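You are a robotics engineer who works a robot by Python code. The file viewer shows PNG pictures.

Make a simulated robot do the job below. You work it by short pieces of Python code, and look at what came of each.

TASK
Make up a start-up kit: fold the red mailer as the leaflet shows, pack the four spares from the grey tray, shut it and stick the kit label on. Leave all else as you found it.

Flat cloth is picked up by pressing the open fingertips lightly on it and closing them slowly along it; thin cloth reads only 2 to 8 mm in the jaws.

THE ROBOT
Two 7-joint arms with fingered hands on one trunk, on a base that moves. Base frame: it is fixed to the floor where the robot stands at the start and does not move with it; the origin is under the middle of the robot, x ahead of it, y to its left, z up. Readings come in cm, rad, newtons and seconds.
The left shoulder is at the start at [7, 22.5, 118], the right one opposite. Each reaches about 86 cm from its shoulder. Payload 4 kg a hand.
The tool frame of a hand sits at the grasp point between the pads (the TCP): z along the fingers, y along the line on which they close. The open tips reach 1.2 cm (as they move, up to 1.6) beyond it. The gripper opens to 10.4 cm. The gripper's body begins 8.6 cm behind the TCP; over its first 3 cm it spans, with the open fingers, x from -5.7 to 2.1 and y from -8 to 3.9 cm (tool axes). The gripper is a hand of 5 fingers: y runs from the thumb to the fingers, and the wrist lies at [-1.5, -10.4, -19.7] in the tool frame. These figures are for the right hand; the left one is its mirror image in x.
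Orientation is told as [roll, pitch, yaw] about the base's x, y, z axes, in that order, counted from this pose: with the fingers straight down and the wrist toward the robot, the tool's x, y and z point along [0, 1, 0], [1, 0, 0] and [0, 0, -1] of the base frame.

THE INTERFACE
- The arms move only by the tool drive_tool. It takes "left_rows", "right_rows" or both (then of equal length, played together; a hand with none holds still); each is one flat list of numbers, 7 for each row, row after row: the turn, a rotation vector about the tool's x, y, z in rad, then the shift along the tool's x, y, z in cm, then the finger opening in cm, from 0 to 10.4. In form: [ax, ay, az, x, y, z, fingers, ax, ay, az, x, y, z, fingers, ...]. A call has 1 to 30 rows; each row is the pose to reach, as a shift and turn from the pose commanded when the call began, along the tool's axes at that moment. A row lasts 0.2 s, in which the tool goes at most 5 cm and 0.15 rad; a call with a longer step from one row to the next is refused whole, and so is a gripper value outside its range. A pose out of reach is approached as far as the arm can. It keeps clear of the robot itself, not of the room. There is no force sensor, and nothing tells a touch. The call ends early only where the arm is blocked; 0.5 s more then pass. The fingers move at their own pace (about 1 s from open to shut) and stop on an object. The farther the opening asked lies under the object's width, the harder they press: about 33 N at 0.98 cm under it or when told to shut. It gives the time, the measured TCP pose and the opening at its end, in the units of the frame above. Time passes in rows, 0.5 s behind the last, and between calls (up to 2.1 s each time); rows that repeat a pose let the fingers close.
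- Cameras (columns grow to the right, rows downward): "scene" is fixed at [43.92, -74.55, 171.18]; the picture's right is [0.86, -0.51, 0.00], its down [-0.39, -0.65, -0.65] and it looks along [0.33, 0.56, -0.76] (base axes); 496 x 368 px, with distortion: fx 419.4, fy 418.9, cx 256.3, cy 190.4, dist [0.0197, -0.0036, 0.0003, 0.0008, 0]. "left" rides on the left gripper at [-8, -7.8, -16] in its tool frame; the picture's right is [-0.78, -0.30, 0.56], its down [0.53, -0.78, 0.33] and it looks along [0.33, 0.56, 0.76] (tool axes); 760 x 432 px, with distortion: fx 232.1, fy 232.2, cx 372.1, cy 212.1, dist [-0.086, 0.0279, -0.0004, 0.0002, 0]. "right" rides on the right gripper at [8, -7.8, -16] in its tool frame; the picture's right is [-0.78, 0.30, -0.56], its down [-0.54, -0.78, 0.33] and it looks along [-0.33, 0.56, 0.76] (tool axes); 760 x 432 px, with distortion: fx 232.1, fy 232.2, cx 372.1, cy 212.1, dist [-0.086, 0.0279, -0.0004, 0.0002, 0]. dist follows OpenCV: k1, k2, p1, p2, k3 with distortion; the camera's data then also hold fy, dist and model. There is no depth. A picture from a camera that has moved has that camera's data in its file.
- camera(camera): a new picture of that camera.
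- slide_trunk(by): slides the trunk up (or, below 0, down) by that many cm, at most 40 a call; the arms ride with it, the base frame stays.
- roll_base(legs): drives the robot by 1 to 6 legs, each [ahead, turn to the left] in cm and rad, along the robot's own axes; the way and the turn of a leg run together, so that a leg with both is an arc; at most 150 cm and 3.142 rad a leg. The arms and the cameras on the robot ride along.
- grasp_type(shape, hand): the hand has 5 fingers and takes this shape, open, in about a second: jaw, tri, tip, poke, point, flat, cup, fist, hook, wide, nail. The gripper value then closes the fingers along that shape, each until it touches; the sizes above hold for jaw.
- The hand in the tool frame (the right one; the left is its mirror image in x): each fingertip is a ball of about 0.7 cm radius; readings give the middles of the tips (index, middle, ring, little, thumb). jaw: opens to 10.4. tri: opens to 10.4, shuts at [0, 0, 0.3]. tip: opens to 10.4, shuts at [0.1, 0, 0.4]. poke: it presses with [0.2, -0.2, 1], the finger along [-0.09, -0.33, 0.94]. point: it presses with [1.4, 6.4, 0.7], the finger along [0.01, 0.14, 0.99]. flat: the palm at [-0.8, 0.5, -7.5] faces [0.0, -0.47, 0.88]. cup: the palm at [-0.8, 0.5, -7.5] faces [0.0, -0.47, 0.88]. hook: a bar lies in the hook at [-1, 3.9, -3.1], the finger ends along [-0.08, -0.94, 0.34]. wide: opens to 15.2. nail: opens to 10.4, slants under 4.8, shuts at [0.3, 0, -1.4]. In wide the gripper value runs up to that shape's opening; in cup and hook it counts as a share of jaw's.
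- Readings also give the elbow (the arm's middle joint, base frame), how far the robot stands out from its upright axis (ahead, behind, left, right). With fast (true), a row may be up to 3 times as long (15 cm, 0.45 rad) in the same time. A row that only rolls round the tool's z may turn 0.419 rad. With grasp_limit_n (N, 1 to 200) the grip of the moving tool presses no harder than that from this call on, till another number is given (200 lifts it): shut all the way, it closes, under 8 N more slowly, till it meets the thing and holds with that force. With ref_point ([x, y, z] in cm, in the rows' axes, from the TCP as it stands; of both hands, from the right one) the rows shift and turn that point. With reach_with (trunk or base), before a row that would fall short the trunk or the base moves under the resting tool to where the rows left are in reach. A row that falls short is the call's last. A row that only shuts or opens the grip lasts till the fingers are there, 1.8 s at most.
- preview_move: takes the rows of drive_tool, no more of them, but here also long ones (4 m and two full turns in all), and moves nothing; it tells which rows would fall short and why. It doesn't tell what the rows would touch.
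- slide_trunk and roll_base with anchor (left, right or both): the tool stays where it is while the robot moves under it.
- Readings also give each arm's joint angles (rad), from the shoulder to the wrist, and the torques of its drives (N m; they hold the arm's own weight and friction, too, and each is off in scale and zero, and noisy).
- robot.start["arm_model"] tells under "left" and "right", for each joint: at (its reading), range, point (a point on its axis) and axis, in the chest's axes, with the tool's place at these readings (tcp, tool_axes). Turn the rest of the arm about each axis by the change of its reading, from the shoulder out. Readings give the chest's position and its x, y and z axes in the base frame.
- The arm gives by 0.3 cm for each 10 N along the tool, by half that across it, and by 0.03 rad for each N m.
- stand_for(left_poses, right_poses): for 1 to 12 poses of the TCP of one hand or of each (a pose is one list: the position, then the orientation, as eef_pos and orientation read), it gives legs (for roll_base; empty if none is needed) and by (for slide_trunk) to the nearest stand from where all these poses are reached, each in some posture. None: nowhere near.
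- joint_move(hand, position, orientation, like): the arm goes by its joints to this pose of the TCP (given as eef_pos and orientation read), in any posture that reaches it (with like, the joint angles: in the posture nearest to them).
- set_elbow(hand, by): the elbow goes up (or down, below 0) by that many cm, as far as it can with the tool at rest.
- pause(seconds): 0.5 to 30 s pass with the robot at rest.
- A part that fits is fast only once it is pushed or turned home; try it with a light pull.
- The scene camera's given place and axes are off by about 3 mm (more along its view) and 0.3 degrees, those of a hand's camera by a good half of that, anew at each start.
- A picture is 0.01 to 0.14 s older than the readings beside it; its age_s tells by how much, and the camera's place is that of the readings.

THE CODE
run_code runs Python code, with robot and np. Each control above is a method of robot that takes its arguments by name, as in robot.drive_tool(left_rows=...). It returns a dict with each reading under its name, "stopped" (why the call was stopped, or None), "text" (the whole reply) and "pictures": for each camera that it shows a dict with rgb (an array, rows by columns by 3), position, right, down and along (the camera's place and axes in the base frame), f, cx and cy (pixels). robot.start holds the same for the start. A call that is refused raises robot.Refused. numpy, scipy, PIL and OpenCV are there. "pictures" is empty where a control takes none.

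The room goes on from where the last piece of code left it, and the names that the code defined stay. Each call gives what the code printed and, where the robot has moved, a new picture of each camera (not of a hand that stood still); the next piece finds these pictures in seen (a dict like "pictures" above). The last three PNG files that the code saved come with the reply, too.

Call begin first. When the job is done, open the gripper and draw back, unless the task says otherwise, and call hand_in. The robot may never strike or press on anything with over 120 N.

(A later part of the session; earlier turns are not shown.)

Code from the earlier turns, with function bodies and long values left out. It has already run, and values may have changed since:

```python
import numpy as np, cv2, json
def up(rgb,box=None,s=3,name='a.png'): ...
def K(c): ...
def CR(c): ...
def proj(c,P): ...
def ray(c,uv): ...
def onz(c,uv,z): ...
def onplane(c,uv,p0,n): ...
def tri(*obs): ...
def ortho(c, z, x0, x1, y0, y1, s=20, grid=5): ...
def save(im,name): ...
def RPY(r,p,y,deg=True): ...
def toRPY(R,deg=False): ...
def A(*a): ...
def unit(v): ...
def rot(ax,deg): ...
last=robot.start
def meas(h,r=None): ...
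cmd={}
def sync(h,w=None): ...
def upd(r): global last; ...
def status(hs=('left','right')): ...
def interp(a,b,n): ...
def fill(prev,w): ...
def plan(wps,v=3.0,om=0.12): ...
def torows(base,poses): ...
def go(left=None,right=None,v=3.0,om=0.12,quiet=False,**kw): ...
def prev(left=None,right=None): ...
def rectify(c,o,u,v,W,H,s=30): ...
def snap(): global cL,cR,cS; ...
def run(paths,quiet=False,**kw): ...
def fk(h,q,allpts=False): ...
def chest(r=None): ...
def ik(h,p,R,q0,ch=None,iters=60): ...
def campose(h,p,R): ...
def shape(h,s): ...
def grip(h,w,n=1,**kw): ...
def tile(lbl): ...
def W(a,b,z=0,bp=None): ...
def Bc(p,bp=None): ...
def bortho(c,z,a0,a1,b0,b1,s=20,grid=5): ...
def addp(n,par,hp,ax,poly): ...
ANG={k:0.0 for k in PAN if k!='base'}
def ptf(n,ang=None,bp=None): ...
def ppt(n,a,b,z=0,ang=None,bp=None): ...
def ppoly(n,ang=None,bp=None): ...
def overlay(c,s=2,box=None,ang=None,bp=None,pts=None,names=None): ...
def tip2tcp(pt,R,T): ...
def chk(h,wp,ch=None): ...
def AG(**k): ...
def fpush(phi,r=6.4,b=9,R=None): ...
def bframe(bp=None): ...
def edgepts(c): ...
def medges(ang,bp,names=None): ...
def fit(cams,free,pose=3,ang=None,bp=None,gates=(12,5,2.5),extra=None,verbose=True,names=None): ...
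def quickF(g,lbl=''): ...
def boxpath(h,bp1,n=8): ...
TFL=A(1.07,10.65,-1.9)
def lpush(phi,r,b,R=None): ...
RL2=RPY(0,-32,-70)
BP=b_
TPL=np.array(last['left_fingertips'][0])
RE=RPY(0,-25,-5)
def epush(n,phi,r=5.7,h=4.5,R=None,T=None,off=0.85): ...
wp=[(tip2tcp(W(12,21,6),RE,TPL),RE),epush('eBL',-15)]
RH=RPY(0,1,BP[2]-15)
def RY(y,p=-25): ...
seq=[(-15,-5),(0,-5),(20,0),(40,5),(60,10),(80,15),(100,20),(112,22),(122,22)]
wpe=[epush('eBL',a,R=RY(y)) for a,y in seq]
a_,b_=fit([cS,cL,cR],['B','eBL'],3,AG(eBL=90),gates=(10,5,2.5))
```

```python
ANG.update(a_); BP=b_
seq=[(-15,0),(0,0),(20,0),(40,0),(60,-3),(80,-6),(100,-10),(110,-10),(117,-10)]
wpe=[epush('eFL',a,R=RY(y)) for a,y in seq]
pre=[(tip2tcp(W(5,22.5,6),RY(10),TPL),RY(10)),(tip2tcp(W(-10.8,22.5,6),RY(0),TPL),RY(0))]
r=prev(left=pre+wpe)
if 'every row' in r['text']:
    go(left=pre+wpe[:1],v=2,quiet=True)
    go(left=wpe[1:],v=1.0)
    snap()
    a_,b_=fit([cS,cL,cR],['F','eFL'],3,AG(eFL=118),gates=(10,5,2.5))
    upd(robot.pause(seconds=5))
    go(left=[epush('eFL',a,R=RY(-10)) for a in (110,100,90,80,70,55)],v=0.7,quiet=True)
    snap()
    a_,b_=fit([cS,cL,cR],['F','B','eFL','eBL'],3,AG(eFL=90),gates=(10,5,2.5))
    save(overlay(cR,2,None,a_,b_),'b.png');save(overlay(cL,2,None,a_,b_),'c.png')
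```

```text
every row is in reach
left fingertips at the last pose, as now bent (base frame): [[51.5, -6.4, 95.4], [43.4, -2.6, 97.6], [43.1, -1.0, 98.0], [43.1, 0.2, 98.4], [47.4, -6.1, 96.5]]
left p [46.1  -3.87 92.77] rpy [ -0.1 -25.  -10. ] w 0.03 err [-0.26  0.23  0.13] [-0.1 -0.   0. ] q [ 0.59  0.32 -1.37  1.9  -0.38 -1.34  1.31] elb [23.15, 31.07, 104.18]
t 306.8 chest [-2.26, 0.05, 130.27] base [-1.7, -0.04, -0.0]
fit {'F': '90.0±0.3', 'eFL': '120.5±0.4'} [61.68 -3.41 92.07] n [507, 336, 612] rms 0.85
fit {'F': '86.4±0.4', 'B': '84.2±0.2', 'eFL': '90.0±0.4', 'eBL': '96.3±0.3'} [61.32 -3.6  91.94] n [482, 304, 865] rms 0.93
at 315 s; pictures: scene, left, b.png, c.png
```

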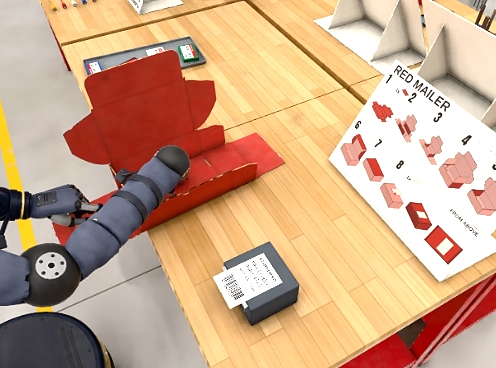

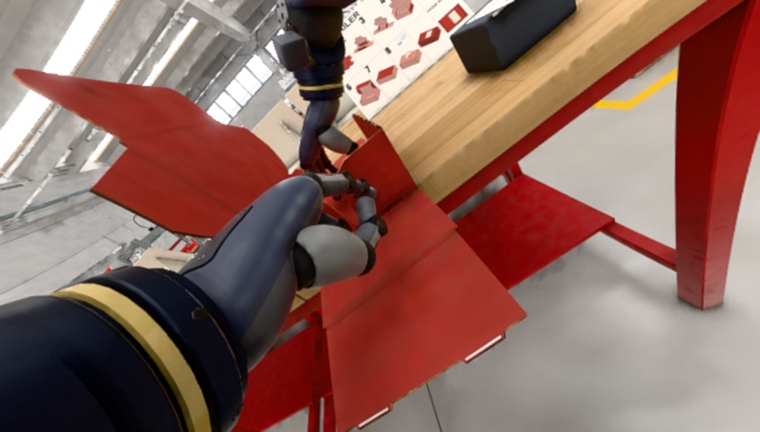

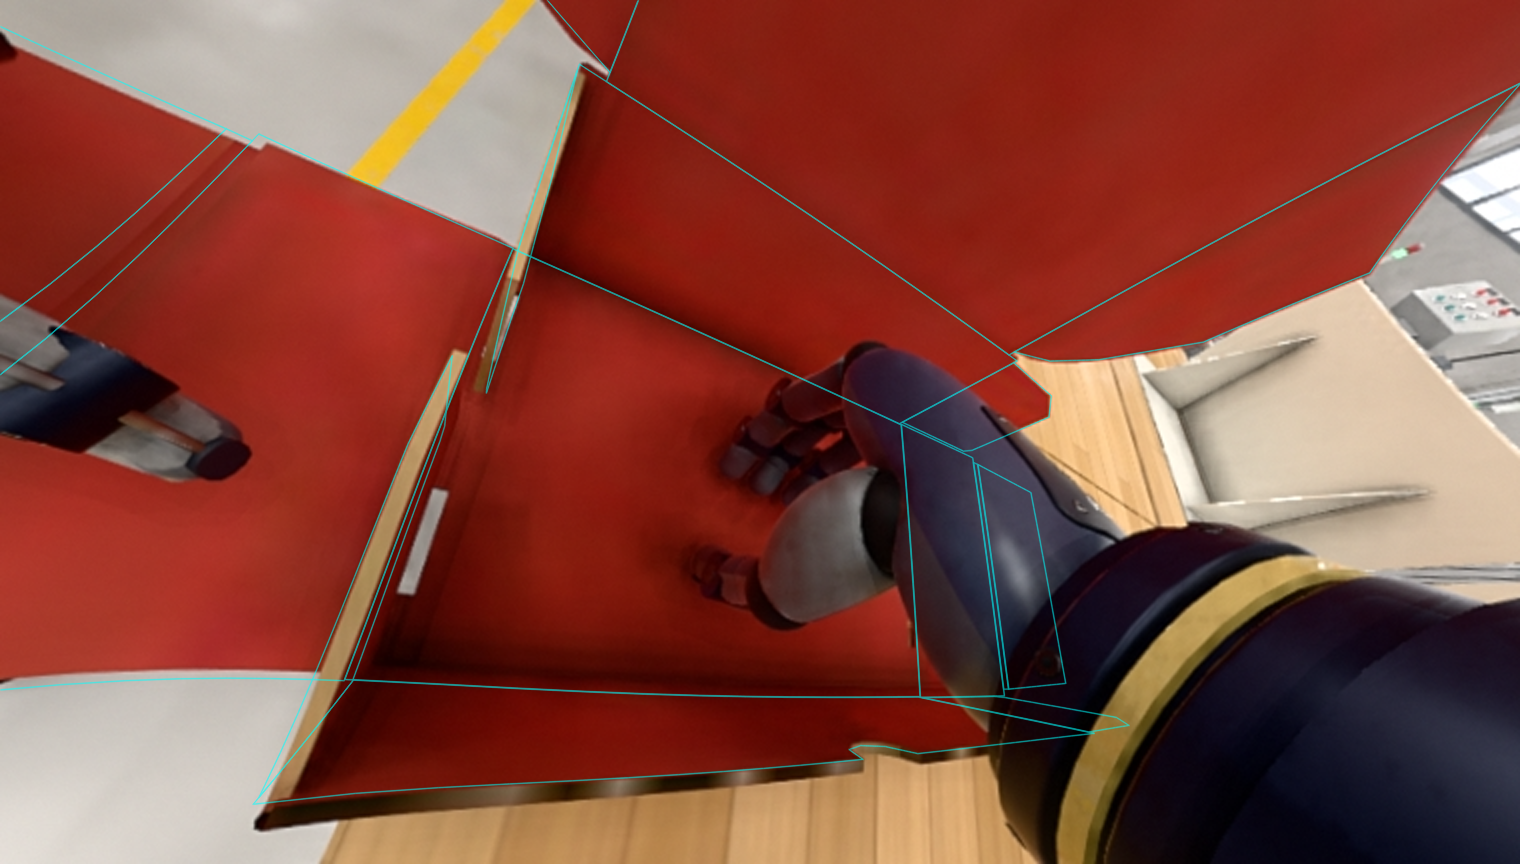

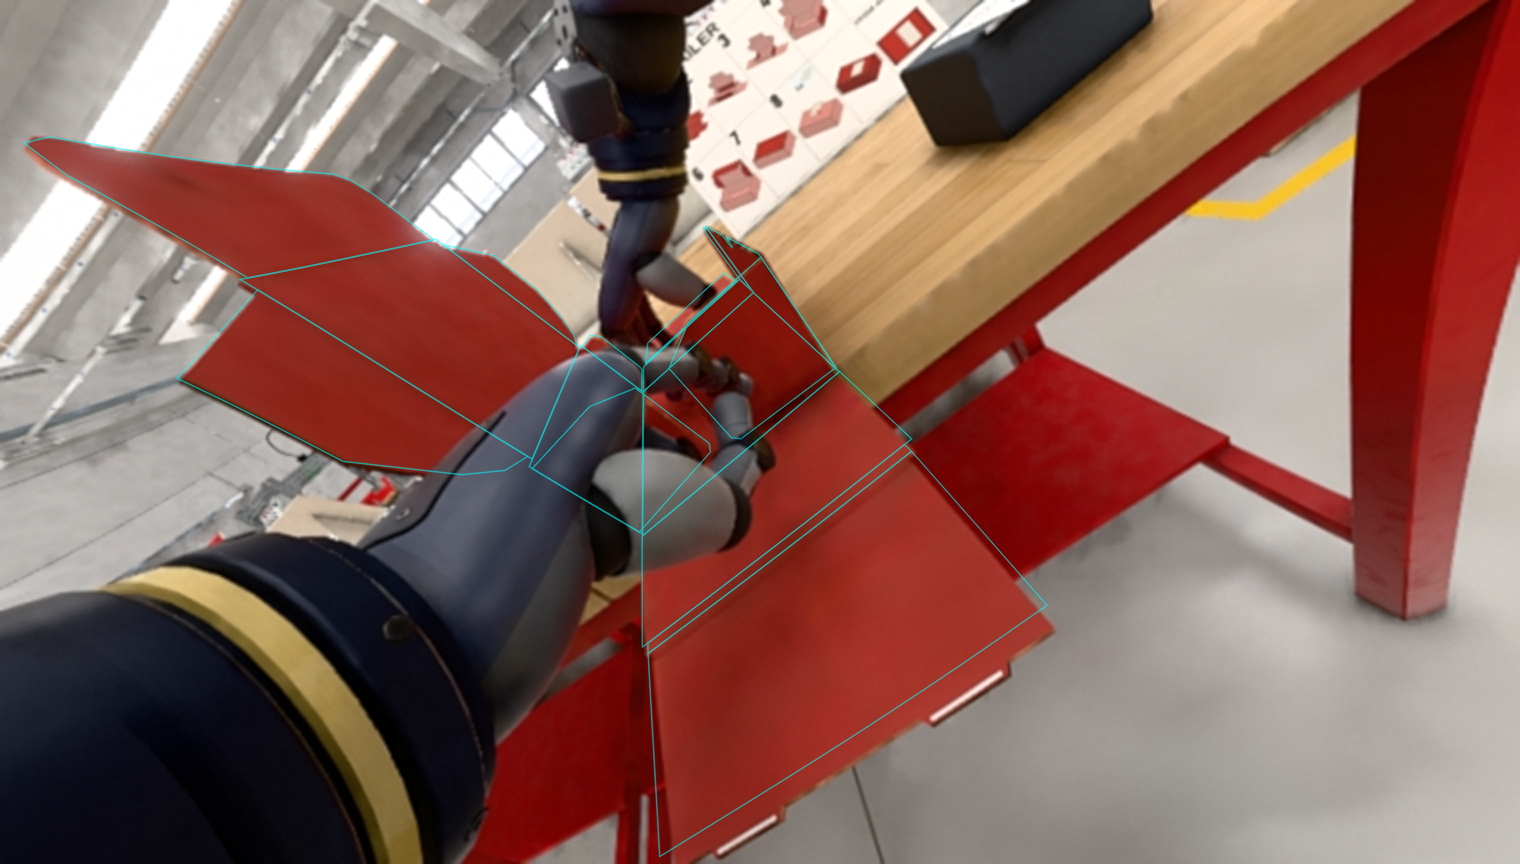

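```python
ANG.update(a_); BP=b_
go(left=[(tip2tcp(W(0,22,9),RY(-15),TPL),RY(-15)),(tip2tcp(W(12,24,12),RY(-45),TPL),RY(-45))],quiet=True)
go(right=[(W(-1.5,1.0,3),cmd['right'][1])],v=1,quiet=True)
upd(robot.slide_trunk(by=-9,anchor='both')); sync('left'); sync('right')
RH=RPY(0,1,BP[2])
go(right=[(W(-2.3,-2,3),RH,2.5),(W(-2.3,-2,2.2),RH),(W(-2.3,-2,0.5),RH)],v=0.9)
shape('left','flat'); upd(robot.pause(seconds=1))
def spush(side,phi,r,a,R,T,psi=0):
    s=1 if side=='L' else -1
    ang=AG(**{'S'+side:phi,'sp'+side:psi/2,'I'+side:psi/2})
    return (tip2tcp(ppt('I'+side,a,s*(12.2+r),-0.95,ang),R,T),R)
def RFy(y,p=-32): return RPY(0,p,y)
pre=[(tip2tcp(W(13,27,8),RFy(-60,-38),TFL),RFy(-60,-38)),(tip2tcp(W(13,27,-3),RFy(-60,-38),TFL),RFy(-60,-38)),(tip2tcp(W(1.5,26.5,-3),RFy(-60,-38),TFL),RFy(-60,-38))]
wps=[spush('L',ph,14.3,a,RFy(y,p),TFL) for ph,a,y,p in ((0,1.5,-60,-38),(15,1,-55,-36),(30,0,-48,-34),(45,-1,-40,-32),(60,-1.5,-33,-32),(75,-2,-27,-32),(90,-2,-22,-32))]
wps2=[spush('L',90,14.8,-2,RFy(-20,p),TFL,psi) for psi,p in ((15,-32),(30,-30),(45,-28),(60,-25),(72,-22))]
prev(left=pre+wps+wps2); chk('left',pre+wps+wps2)
```

```text
right p [63.33 -5.69 91.35] rpy [-0.2  0.5 91.7] w 2.74 err [-0.06  0.14  0.85] [ 0.5 -0.2 -0.2] q [ 1.18  0.08 -1.09  0.42  1.65 -1.27 -1.46] elb [36.09, -23.42, 117.48]
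t 320.9 chest [-2.45, 0.11, 129.23] base [-1.7, -0.04, -0.0]
every row is in reach
left fingertips at the last pose, as now bent (base frame): [[52.7, -7.5, 101.8], [54.5, -5.7, 101.7], [54.4, -3.4, 101.8], [52.8, -0.4, 102.1], [47.5, -8.6, 102.5]]
left [-0.56  0.81 -0.19  2.09 -1.09  0.52  1.5 ] 0.0 0.0 elb [ -5.8  46.1 108.7] wr [20.5 32.6 99.1]
left [-0.45  0.56 -0.23  1.7  -1.04  0.72  1.19] 0.0 0.0 elb [ -5.8  39.7 103.1] wr [20.5 32.6 88.1]
left [-0.33  0.45 -0.5   1.73 -1.27  0.47  1.34] 0.0 0.0 elb [ -3.2  35.8 100.1] wr [21.4 21.1 88.1]
left [-0.32  0.51 -0.54  1.82 -1.33  0.42  1.46] 0.0 0.0 elb [ -2.8  37.6 100.8] wr [21.4 21.1 90.3]
left [-0.3   0.62 -0.66  2.02 -1.97  0.2   2.19] 0.0 0.0 elb [ -1.9  40.5 102.4] wr [19.6 19.3 95. ]
left [-0.5   0.3  -0.42  2.17 -2.4   0.48  2.39] 0.0 0.0 elb [ -8.9  31.4 100.5] wr [18.2 16.2 99.5]
left [-0.58  0.01 -0.39  2.28 -2.71  0.65  2.47] 0.0 0.0 elb [-11.6  22.2 100.6] wr [ 17.7  12.5 103.5]
left [-0.66 -0.38 -0.32  2.29 -2.77  0.76  2.2 ] 0.0 0.0 elb [-12.5   9.7 104.1] wr [ 18.5   9.5 106. ]
left [-0.6  -0.4  -0.35  2.25 -2.86  0.69  2.31] 0.48 0.058 elb [-10.6   9.  103.3] wr [ 20.3   7.9 106.4]
left [-0.5  -0.4  -0.32  2.17 -2.86  0.64  2.37] 1.05 0.127 elb [ -7.9   9.  101.9] wr [ 22.9   7.4 105.8]
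left [-0.45 -0.4  -0.31  2.15 -2.86  0.63  2.4 ] 1.3 0.158 elb [ -6.6   9.  101.3] wr [ 24.1   7.3 105.7]
left [-0.38 -0.4  -0.28  2.12 -2.86  0.69  2.43] 1.42 0.18 elb [ -4.6   9.1 100.5] wr [ 26.    7.9 106. ]
left [-0.32 -0.4  -0.24  2.09 -2.86  0.75  2.45] 1.47 0.196 elb [ -2.8   9.1 100. ] wr [ 27.7   8.3 106.1]
left [-0.26 -0.4  -0.21  2.06 -2.86  0.81  2.48] 1.54 0.22 elb [-1.1  9.2 99.6] wr [ 29.2   8.8 106.2]
left [-0.22 -0.4  -0.18  2.04 -2.86  0.88  2.5 ] 1.6 0.243 elb [ 0.1  9.3 99.3] wr [ 30.4   9.3 106.3]
at 323 s; pictures: scene, right, left
```

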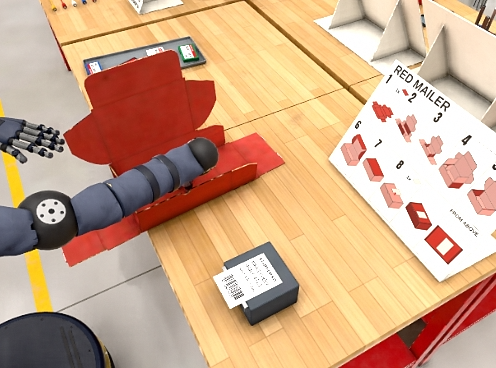

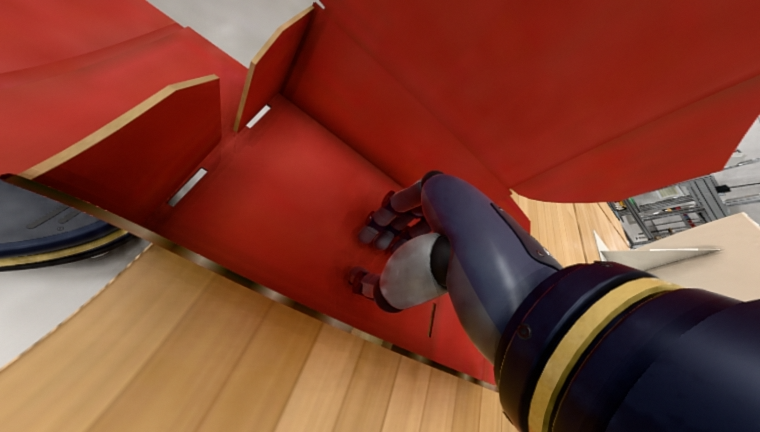

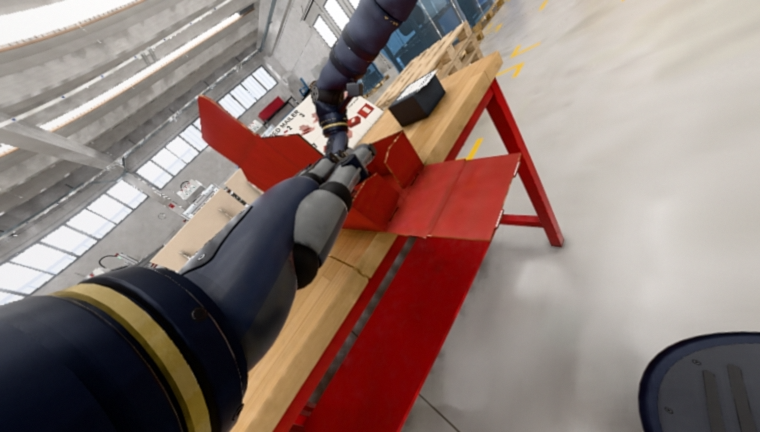

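```python
go(left=pre,v=2,quiet=True)
go(left=wps,v=1.0,om=0.06)
snap()
a_,b_=fit([cS,cL,cR],['F','B','SL','IL'],3,AG(SL=86,IL=4),gates=(15,10,5,2.5))
save(overlay(cR,2,None,a_,b_),'b.png');save(overlay(cS,4,(30,90,230,270),a_,b_),'a.png')
```

```text
left p [40.1  -4.01 97.17] rpy [ -0.2 -32.2 -21.8] w 0.03 err [-0.3   0.02 -0.03] [-0.3 -0.1  0.1] q [ 0.46  0.44 -1.32  2.19 -0.49 -1.24  1.13] elb [19.1, 34.37, 101.58]
t 334.0 chest [-2.27, 0.05, 129.03] base [-1.7, -0.04, -0.0]
fit {'F': '84.3±0.3', 'B': '84.8±0.2', 'SL': '83.6±1.4', 'IL': '15.8±3.0'} [61.56 -3.31 91.72] n [479, 274, 608] rms 0.83
at 334 s; pictures: scene, left, b.png, a.png
```

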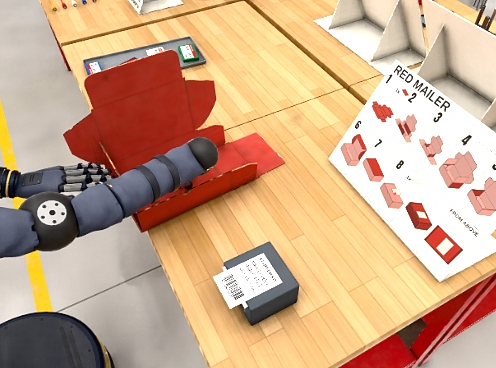

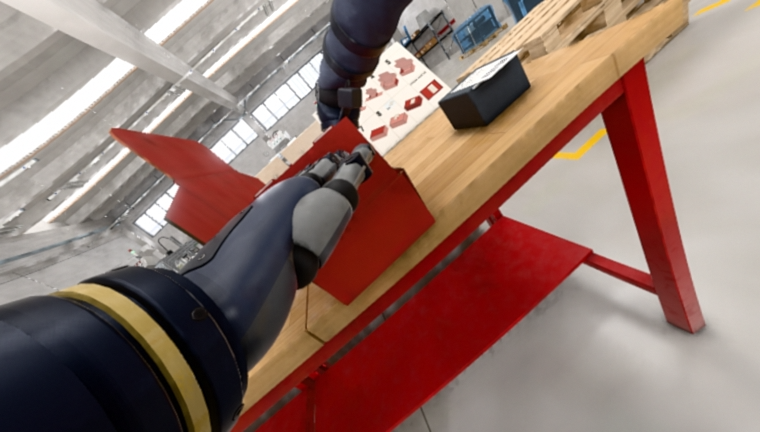

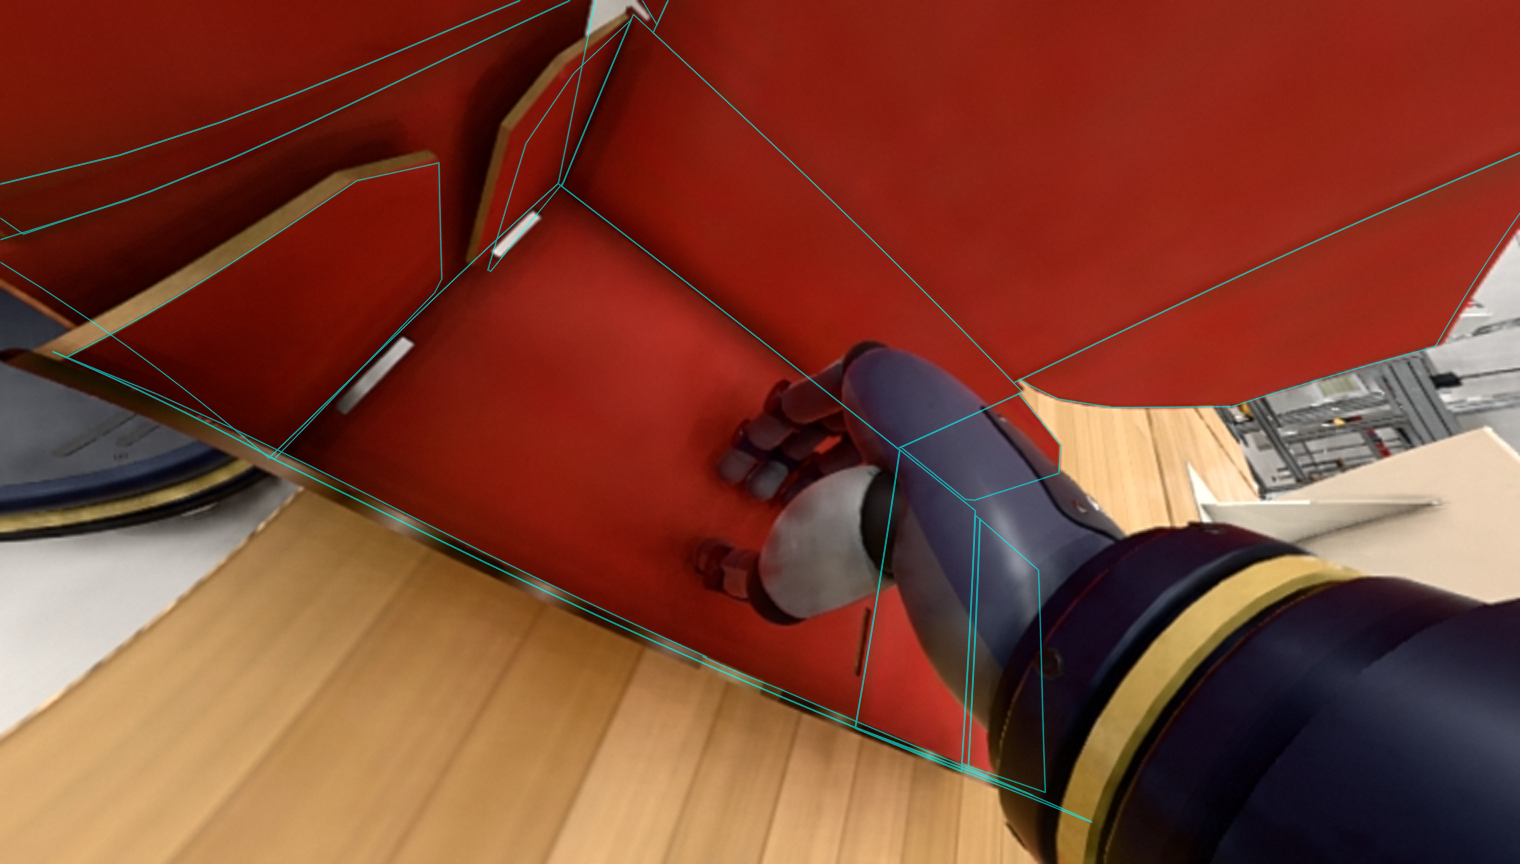

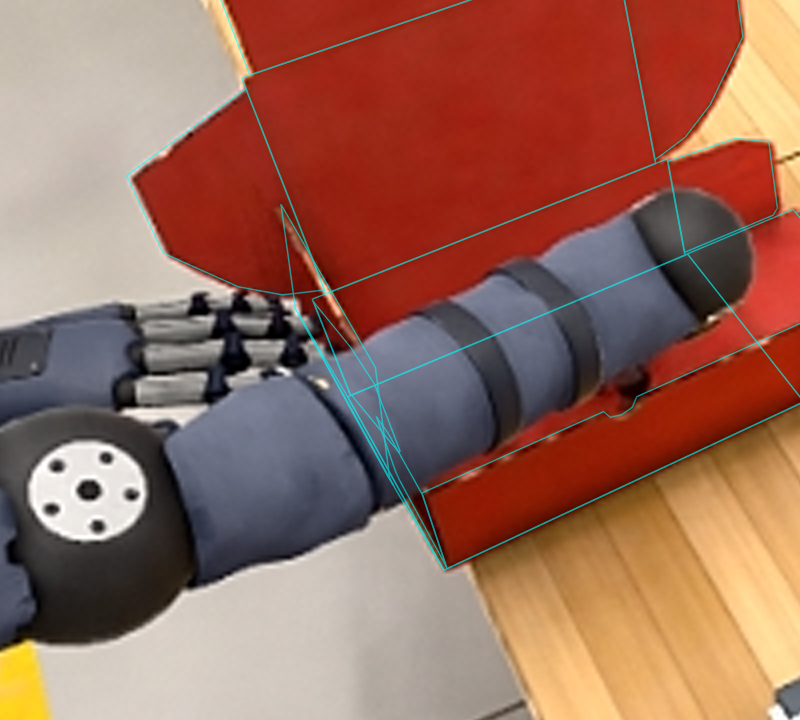

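```python
BP=b_; ANG.update(F=a_['F'],B=a_['B'],eBL=90)
go(left=wps2,v=0.8,om=0.06)
snap()
a_,b_=fit([cS,cL,cR],['F','B','SL','IL'],3,AG(SL=90,spL=35,IL=35),gates=(15,10,5,2.5))
save(overlay(cR,2,None,a_,b_),'b.png');save(overlay(cL,2,None,a_,b_),'a.png')
```

```text
left p [45.36 -3.7  96.06] rpy [ -0.2 -22.3 -20. ] w 0.03 err [-0.43 -0.    0.08] [-0.3 -0.3 -0.1] q [ 0.59  0.38 -1.22  2.05 -0.16 -1.27  1.03] elb [22.92, 32.93, 103.09]
t 336.5 chest [-2.31, 0.02, 129.03] base [-1.7, -0.04, -0.0]
fit {'F': '85.3±0.3', 'B': '84.8±0.1', 'SL': '93.9±0.3', 'IL': '26.8±0.6'} [60.95 -3.49 91.42] n [393, 439, 717] rms 1.08
at 336 s; pictures: scene, left, b.png, a.png
```

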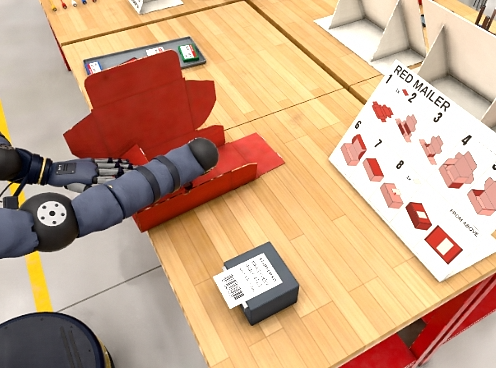

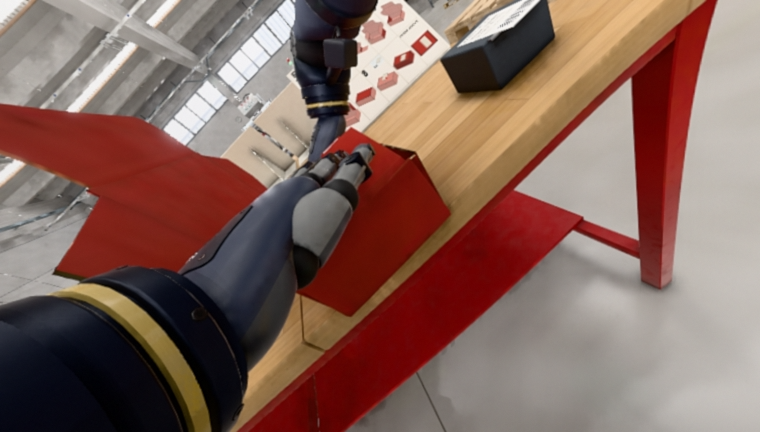

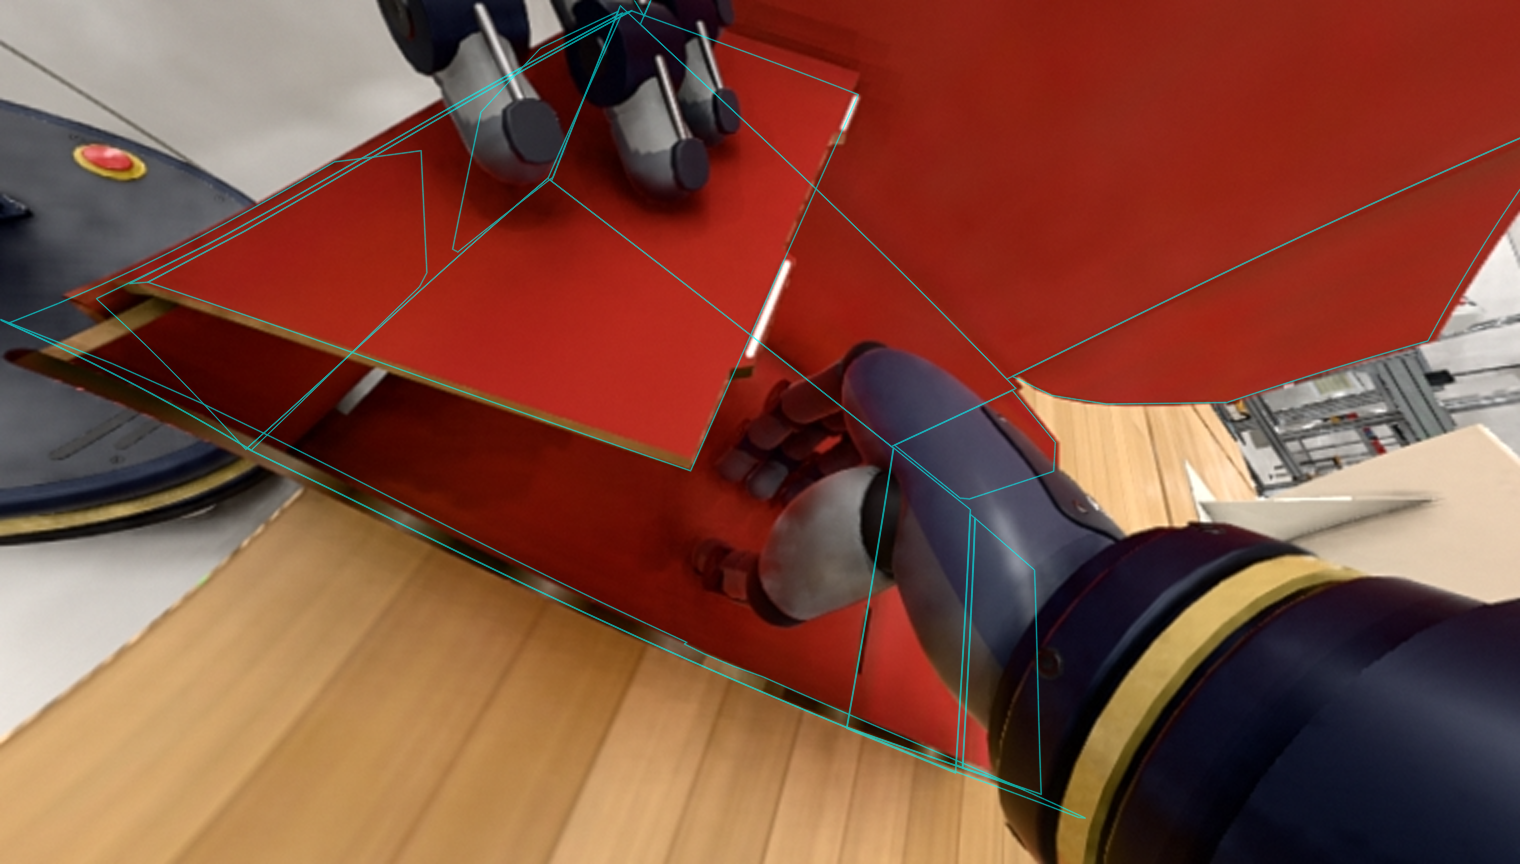

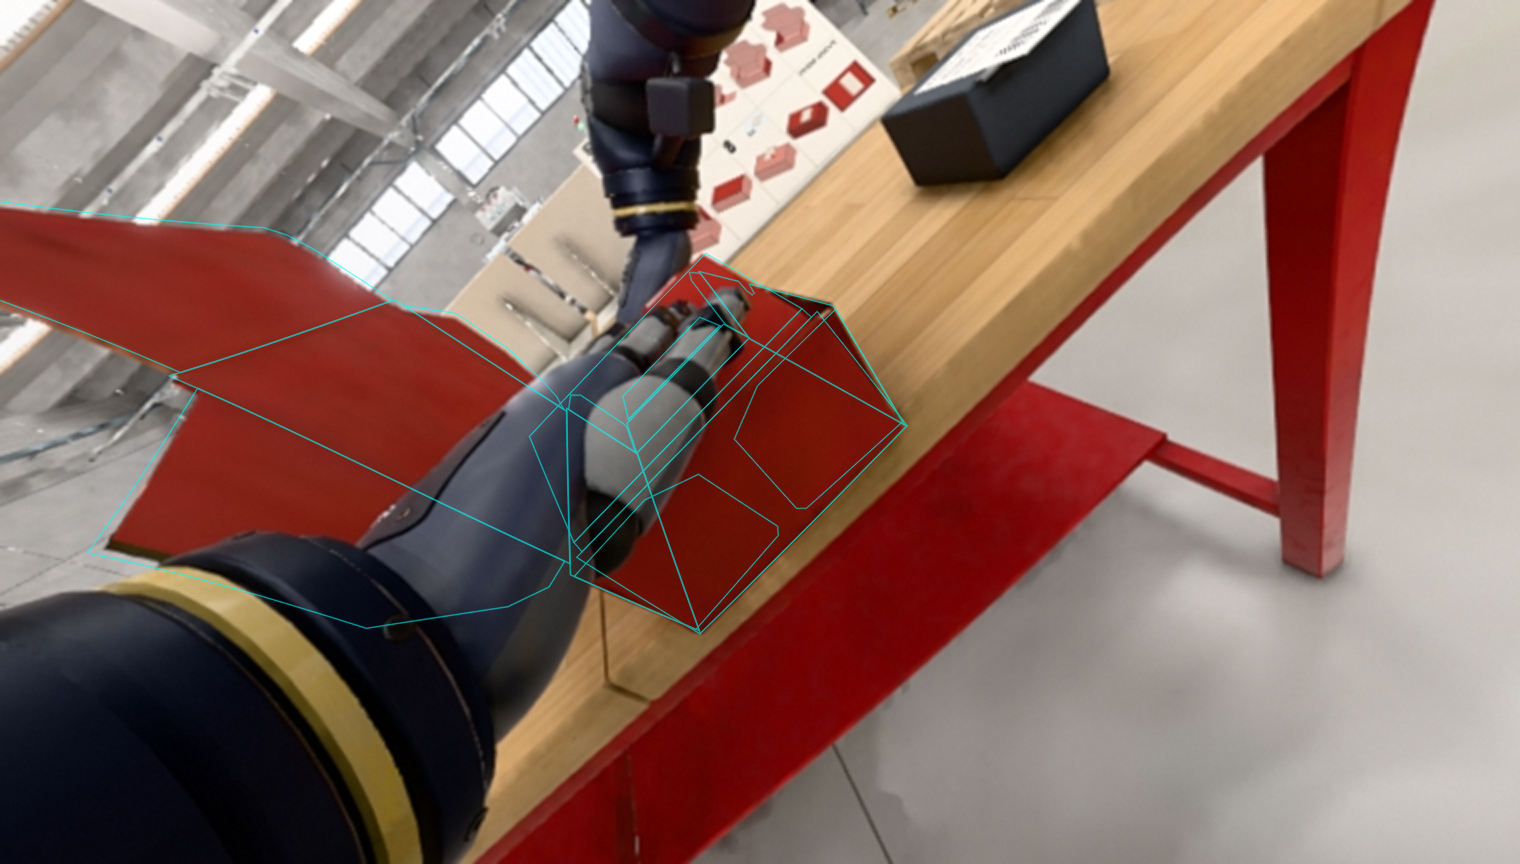

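```python
wps3=[spush('L',90,14.8,-2,RFy(y,p),TFL,psi) for psi,y,p in ((85,-17,-14),(97,-14,-6),(108,-12,2),(118,-10,10))]
r=prev(left=wps3)
go(left=wps3,v=0.8,om=0.06)
snap(); save(overlay(cR,2,None,AG(SL=90,spL=58,IL=58)),'a.png')
upd(robot.pause(seconds=6))
back=[spush('L',ph,14.8,-2,RFy(y,p),TFL,psi) for ph,psi,y,p in ((90,105,-12,2),(88,92,-14,-4),(82,80,-14,-8),(74,70,-14,-10),(66,55,-14,-10))]
go(left=back,v=0.8,om=0.06)
snap()
a_,b_=fit([cS,cL,cR],['F','B','SL','IL'],3,AG(SL=72,spL=42,IL=42),gates=(25,15,10,5,2.5))
save(overlay(cR,2,None,a_,b_),'b.png');save(overlay(cL,2,None,a_,b_),'c.png')
```

```text
every row is in reach
left fingertips at the last pose, as now bent (base frame): [[54.0, -7.5, 97.7], [55.4, -5.4, 97.2], [54.9, -3.1, 97.6], [53.4, -0.6, 99.1], [50.0, -9.7, 100.6]]
left p [44.4  -4.82 97.03] rpy [ -0.1   9.6 -10. ] w 0.03 err [-0.26 -0.15  0.08] [-0.2 -0.3 -0. ] q [ 0.79  0.14 -1.07  1.81  0.4  -1.76  1.  ] elb [29.01, 25.14, 106.74]
t 339.4 chest [-2.27, 0.03, 129.04] base [-1.7, -0.04, -0.0]
left p [ 37.79  -4.11 100.14] rpy [ -0.3  -9.9 -13.9] w 0.03 err [-0.31  0.18 -0.02] [-0.3  0.2  0.1] q [ 0.69  0.24 -1.26  2.23  0.02 -1.79  1.11] elb [26.26, 28.46, 104.1]
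t 349.3 chest [-2.26, 0.04, 129.06] base [-1.7, -0.04, -0.0]
fit {'F': '86.4±0.2', 'B': '85.2±0.2', 'SL': '68.7±0.4', 'IL': '36.3±0.7'} [61.52 -3.39 91.92] n [436, 341, 1120] rms 0.89
at 349 s; pictures: scene, left, a.png, b.png, c.png
```

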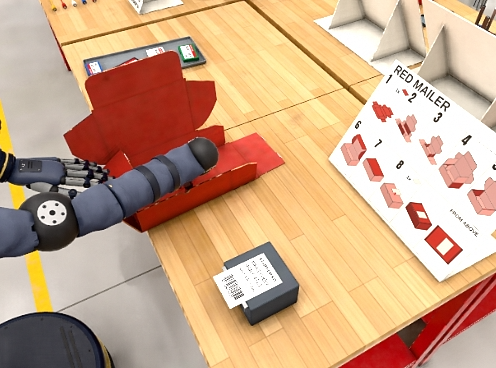

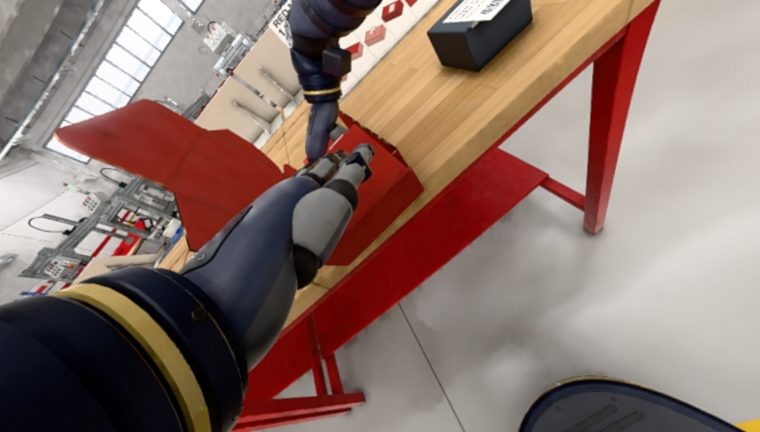

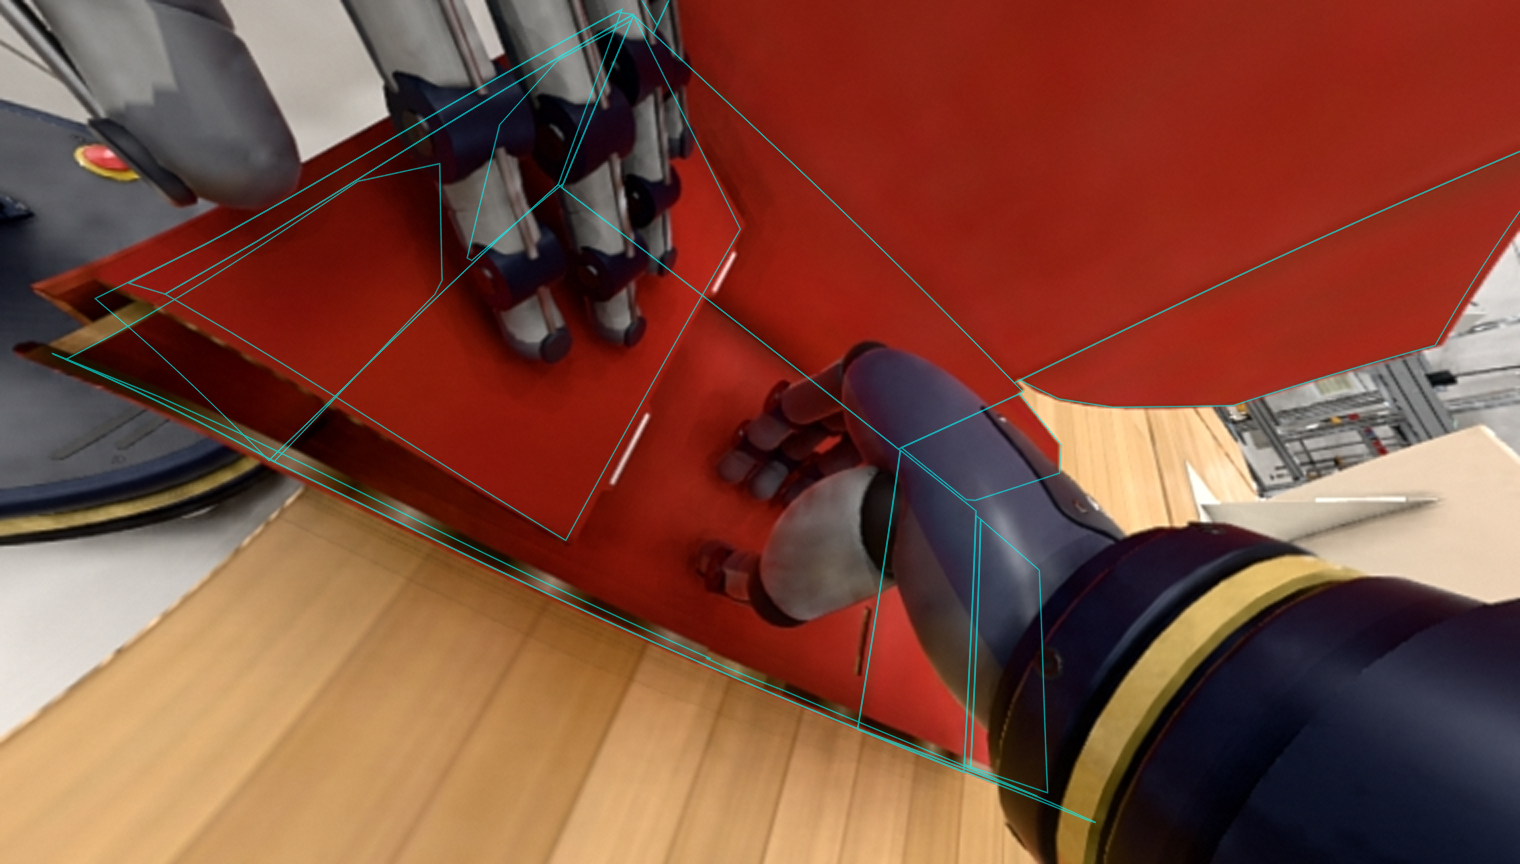

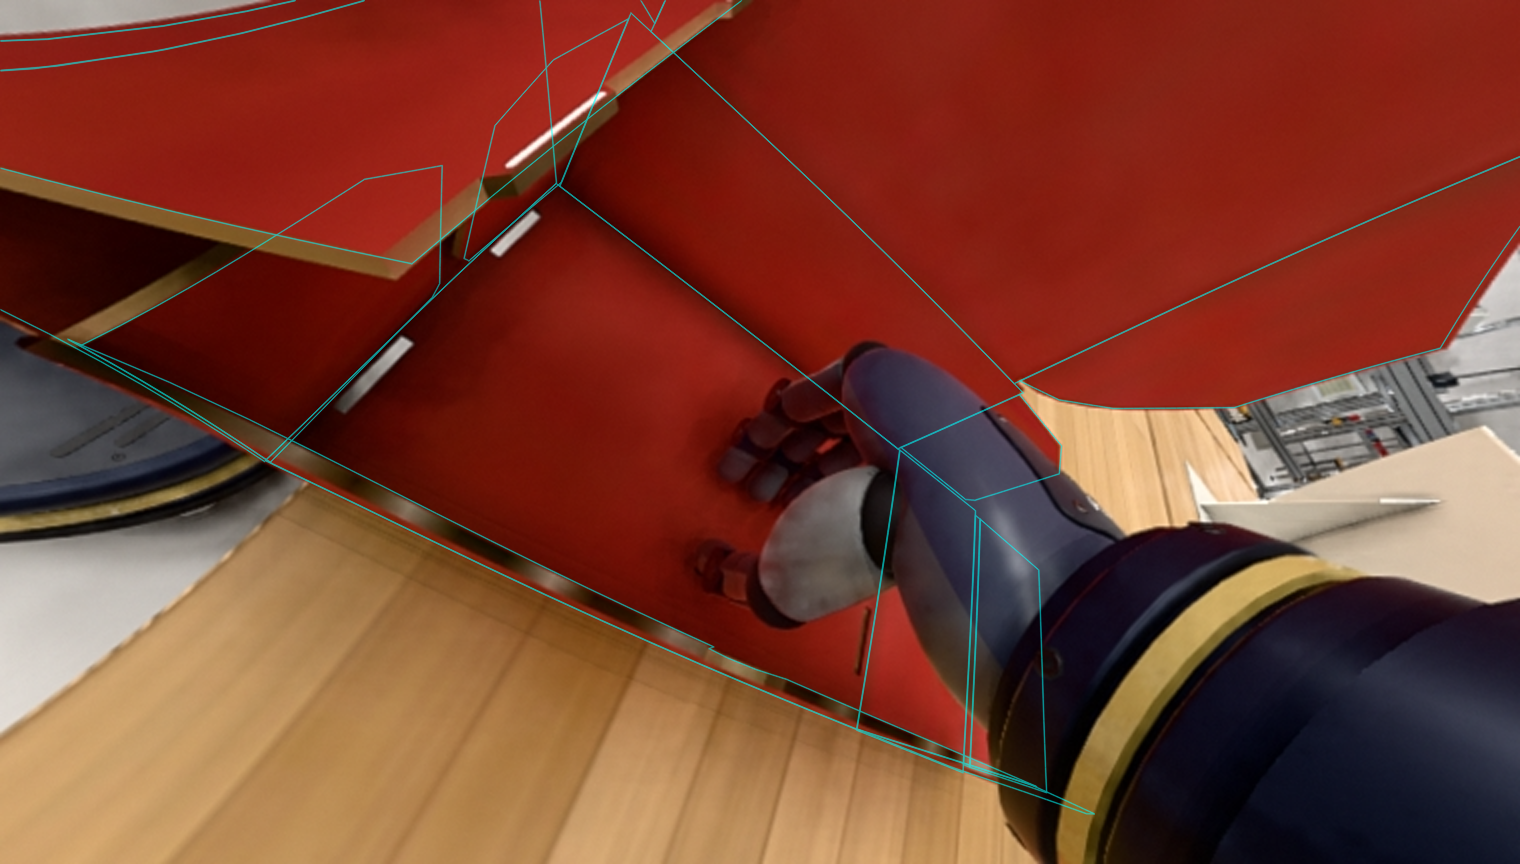

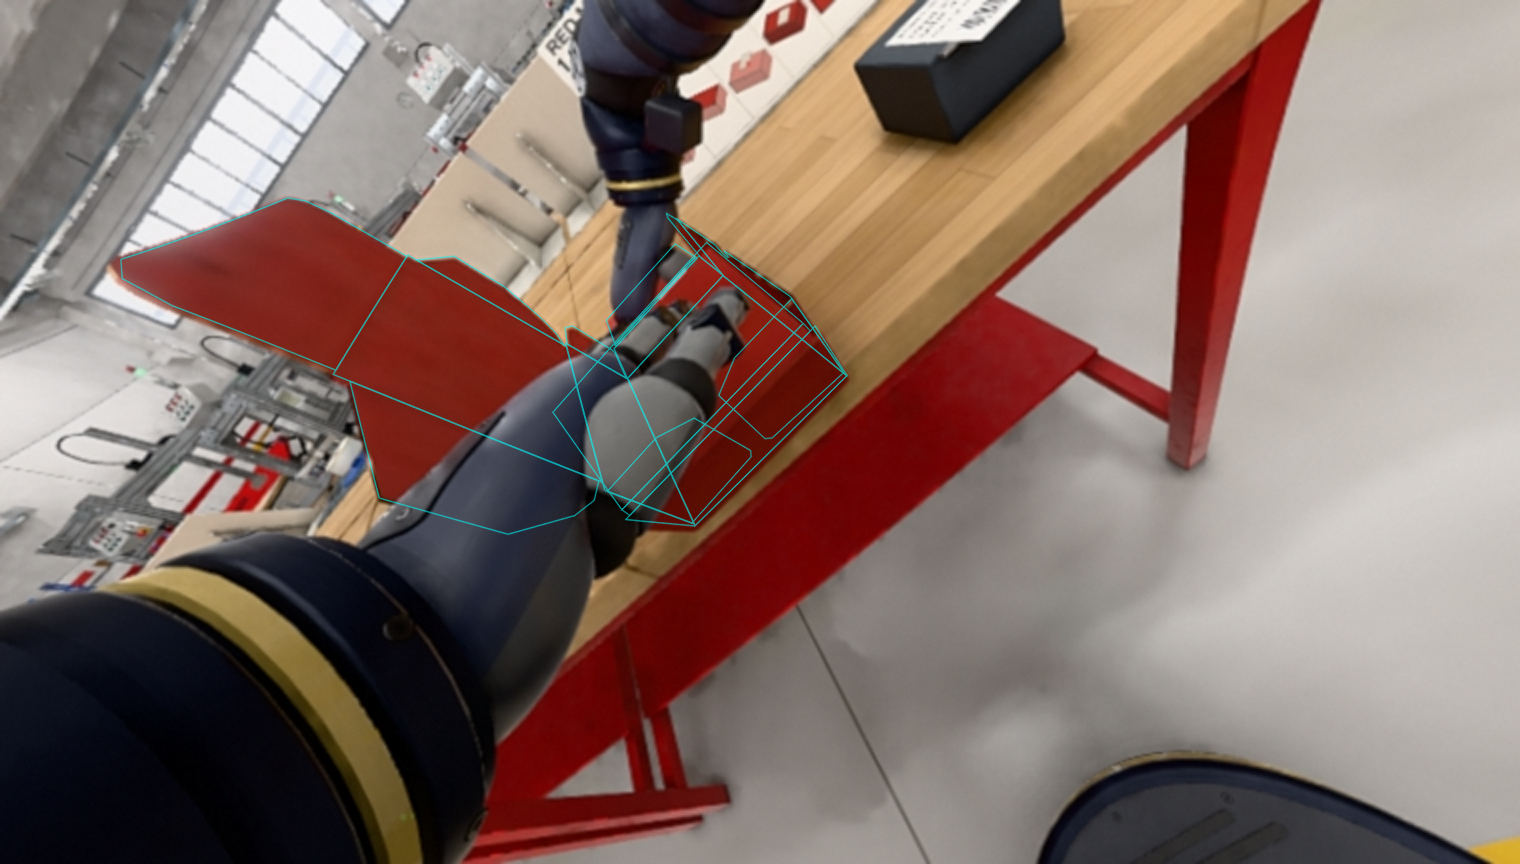

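```python
ANG.update(a_); BP=b_
c=cmd['left']
go(left=[(c[0]+A(-4,2,3),c[1])],quiet=True)
shape('left','jaw'); cmd['left'][2]=10.4; grip('left',10.4,2); print(last['left_width'],last['left_fingertips'])
def twopt(side,th,fg,a=-1.0,squeeze=0):
    s=1 if side=='L' else -1
    db=th[0]-fg[0]; dz=fg[1]-th[1]; d=np.hypot(db,dz); p=-np.degrees(np.arctan2(dz,db))
    R=RPY(0,p,BP[2]-90*s); mid=W(a,s*(th[0]+fg[0])/2,(th[1]+fg[1])/2)
    return (mid-R@A(0,-0.03,0.32),R,float(np.clip(d-1.45-squeeze,0,10.4)))
def rollpts(side,phi,psi,rt,rf=6.0):
    s=1 if side=='L' else -1
    ang=AG(**{'S'+side:phi,'sp'+side:psi/2,'I'+side:psi/2})
    t=Bc(ppt('S'+side,0,s*(12.2+rt),-1.0,ang)); f=Bc(ppt('I'+side,0,s*(21.2+rf),-0.95,ang))
    return (t[1]*s,t[2]+0.15),(f[1]*s,f[2]+0.15)
def quant(path,w0):
    w=w0; out=[]
    for i,(p,R,x) in enumerate(path):
        if abs(x-w)>=0.38: w=x
        out.append([p,R,w])
    return out
def goq(h,wps,v=0.6,om=0.05,**kw):
    pl=plan({h:wps},v,om); pl[h]=quant(pl[h],cmd[h][2]); return run(pl,**kw)
for ph,ps,rt in ((69,78,5.5),(80,80,5.5),(90,85,5.5),(90,110,5),(90,135,4.4),(90,160,3.4),(90,180,2.7)):
    t,f=rollpts('L',ph,ps,rt); w=twopt('L',t,f); print(np.round(t,1),np.round(f,1),w[0].round(1),toRPY(w[1],True).round(0),round(w[2],1))
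t,f=rollpts('L',66,74,5.5); w0=twopt('L',t,f)
wpre=[(w0[0]-w0[1][:,2]*7,w0[1],9.0),(w0[0]-w0[1][:,2]*1.0,w0[1],8.0)]
wroll=[twopt('L',*rollpts('L',ph,ps,rt)) for ph,ps,rt in ((69,78,5.5),(80,80,5.5),(90,85,5.5),(90,98,5.3),(90,110,5),(90,122,4.7),(90,135,4.4),(90,148,3.9),(90,160,3.4),(90,170,3.0))]
prev(left=wpre+wroll)
```

```text
10.16 [[-0.62, 5.78, 0.26], [1.14, 5.86, 0.43], [2.78, 6.02, -0.03], [4.33, 5.77, -1.83], [0.05, -6.03, 0.19]]
[15.1  5.1] [10.5 12.8] [48.5 -4.8 99.1] [ -0. -59.   2.] 7.5
[14.1  5.5] [ 8. 12.] [50.3 -4.8 99. ] [  0. -47.   2.] 7.5
[13.2  5.8] [ 5.9 10.6] [51.9 -4.7 98.5] [  0. -33.   2.] 7.3
[13.2  5.3] [5.7 7.9] [52.  -4.7 96.9] [  0. -19.   2.] 6.4
[13.2  4.7] [6.7 5.4] [51.6 -4.7 95.4] [ 0. -6.  2.] 5.1
[13.2  3.7] [8.7 3.5] [50.7 -4.8 93.9] [0. 3. 2.] 3.1
[13.2  3. ] [10.7  2.7] [49.7 -4.8 93.2] [0. 7. 2.] 1.1
every row is in reach
left fingertips at the last pose, as now bent (base frame): [[55.7, -5.2, 92.7], [55.8, -3.5, 92.5], [55.8, -1.7, 92.9], [55.7, -0.2, 94.8], [44.0, -5.0, 93.8]]
at 352 s; pictures: scene, right, left
```

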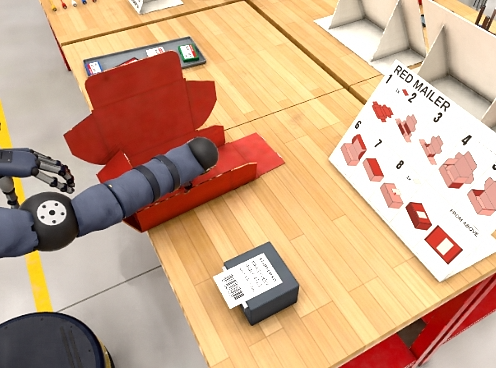

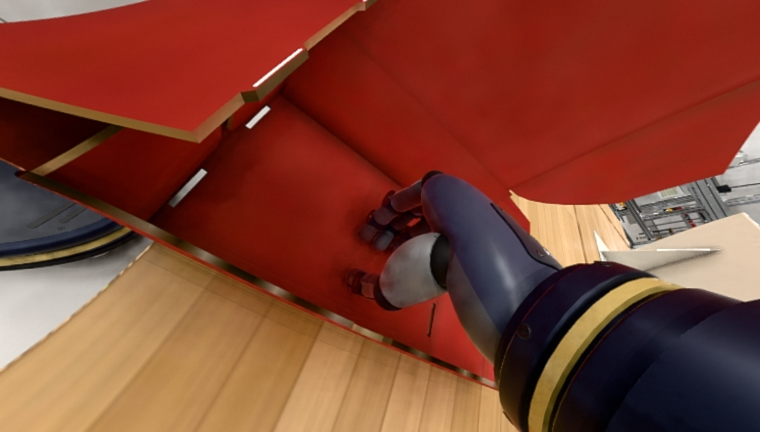

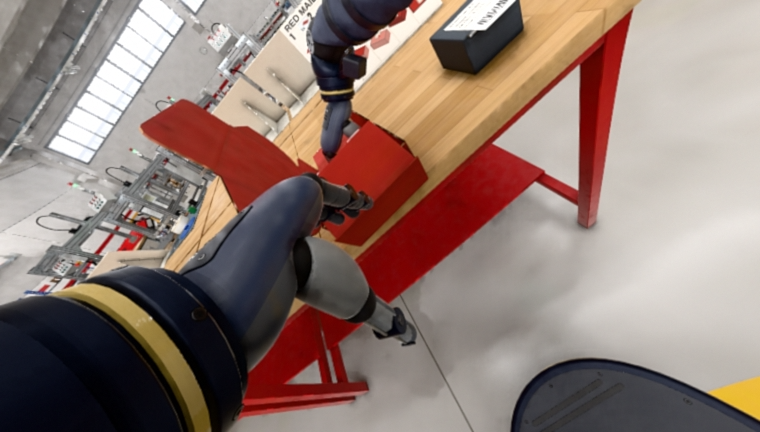

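```python
goq('left',wpre,v=1.5,om=0.12,quiet=True)
goq('left',wroll[:7])
snap(); save(overlay(cR,2,None,AG(SL=90,spL=67,IL=67)),'a.png'); print(last['left_fingertips'])
```

```text
left p [51.22 -4.78 95.38] rpy [-0.1 -5.8  1.8] w 4.76 err [-0.37 -0.05  0.03] [-0.1  0.  -0.1] q [ 0.67  0.06 -1.02  1.69 -0.04 -1.61  1.04] elb [26.12, 22.9, 103.61]
t 360.3 chest [-2.44, 0.05, 128.93] base [-1.7, -0.04, -0.0]
[[-0.61, 3.17, 0.36], [1.12, 3.2, 0.36], [2.75, 2.91, -0.12], [4.37, 3.01, -1.14], [0.01, -2.87, 0.32]]
at 360 s; pictures: scene, left, a.png
```

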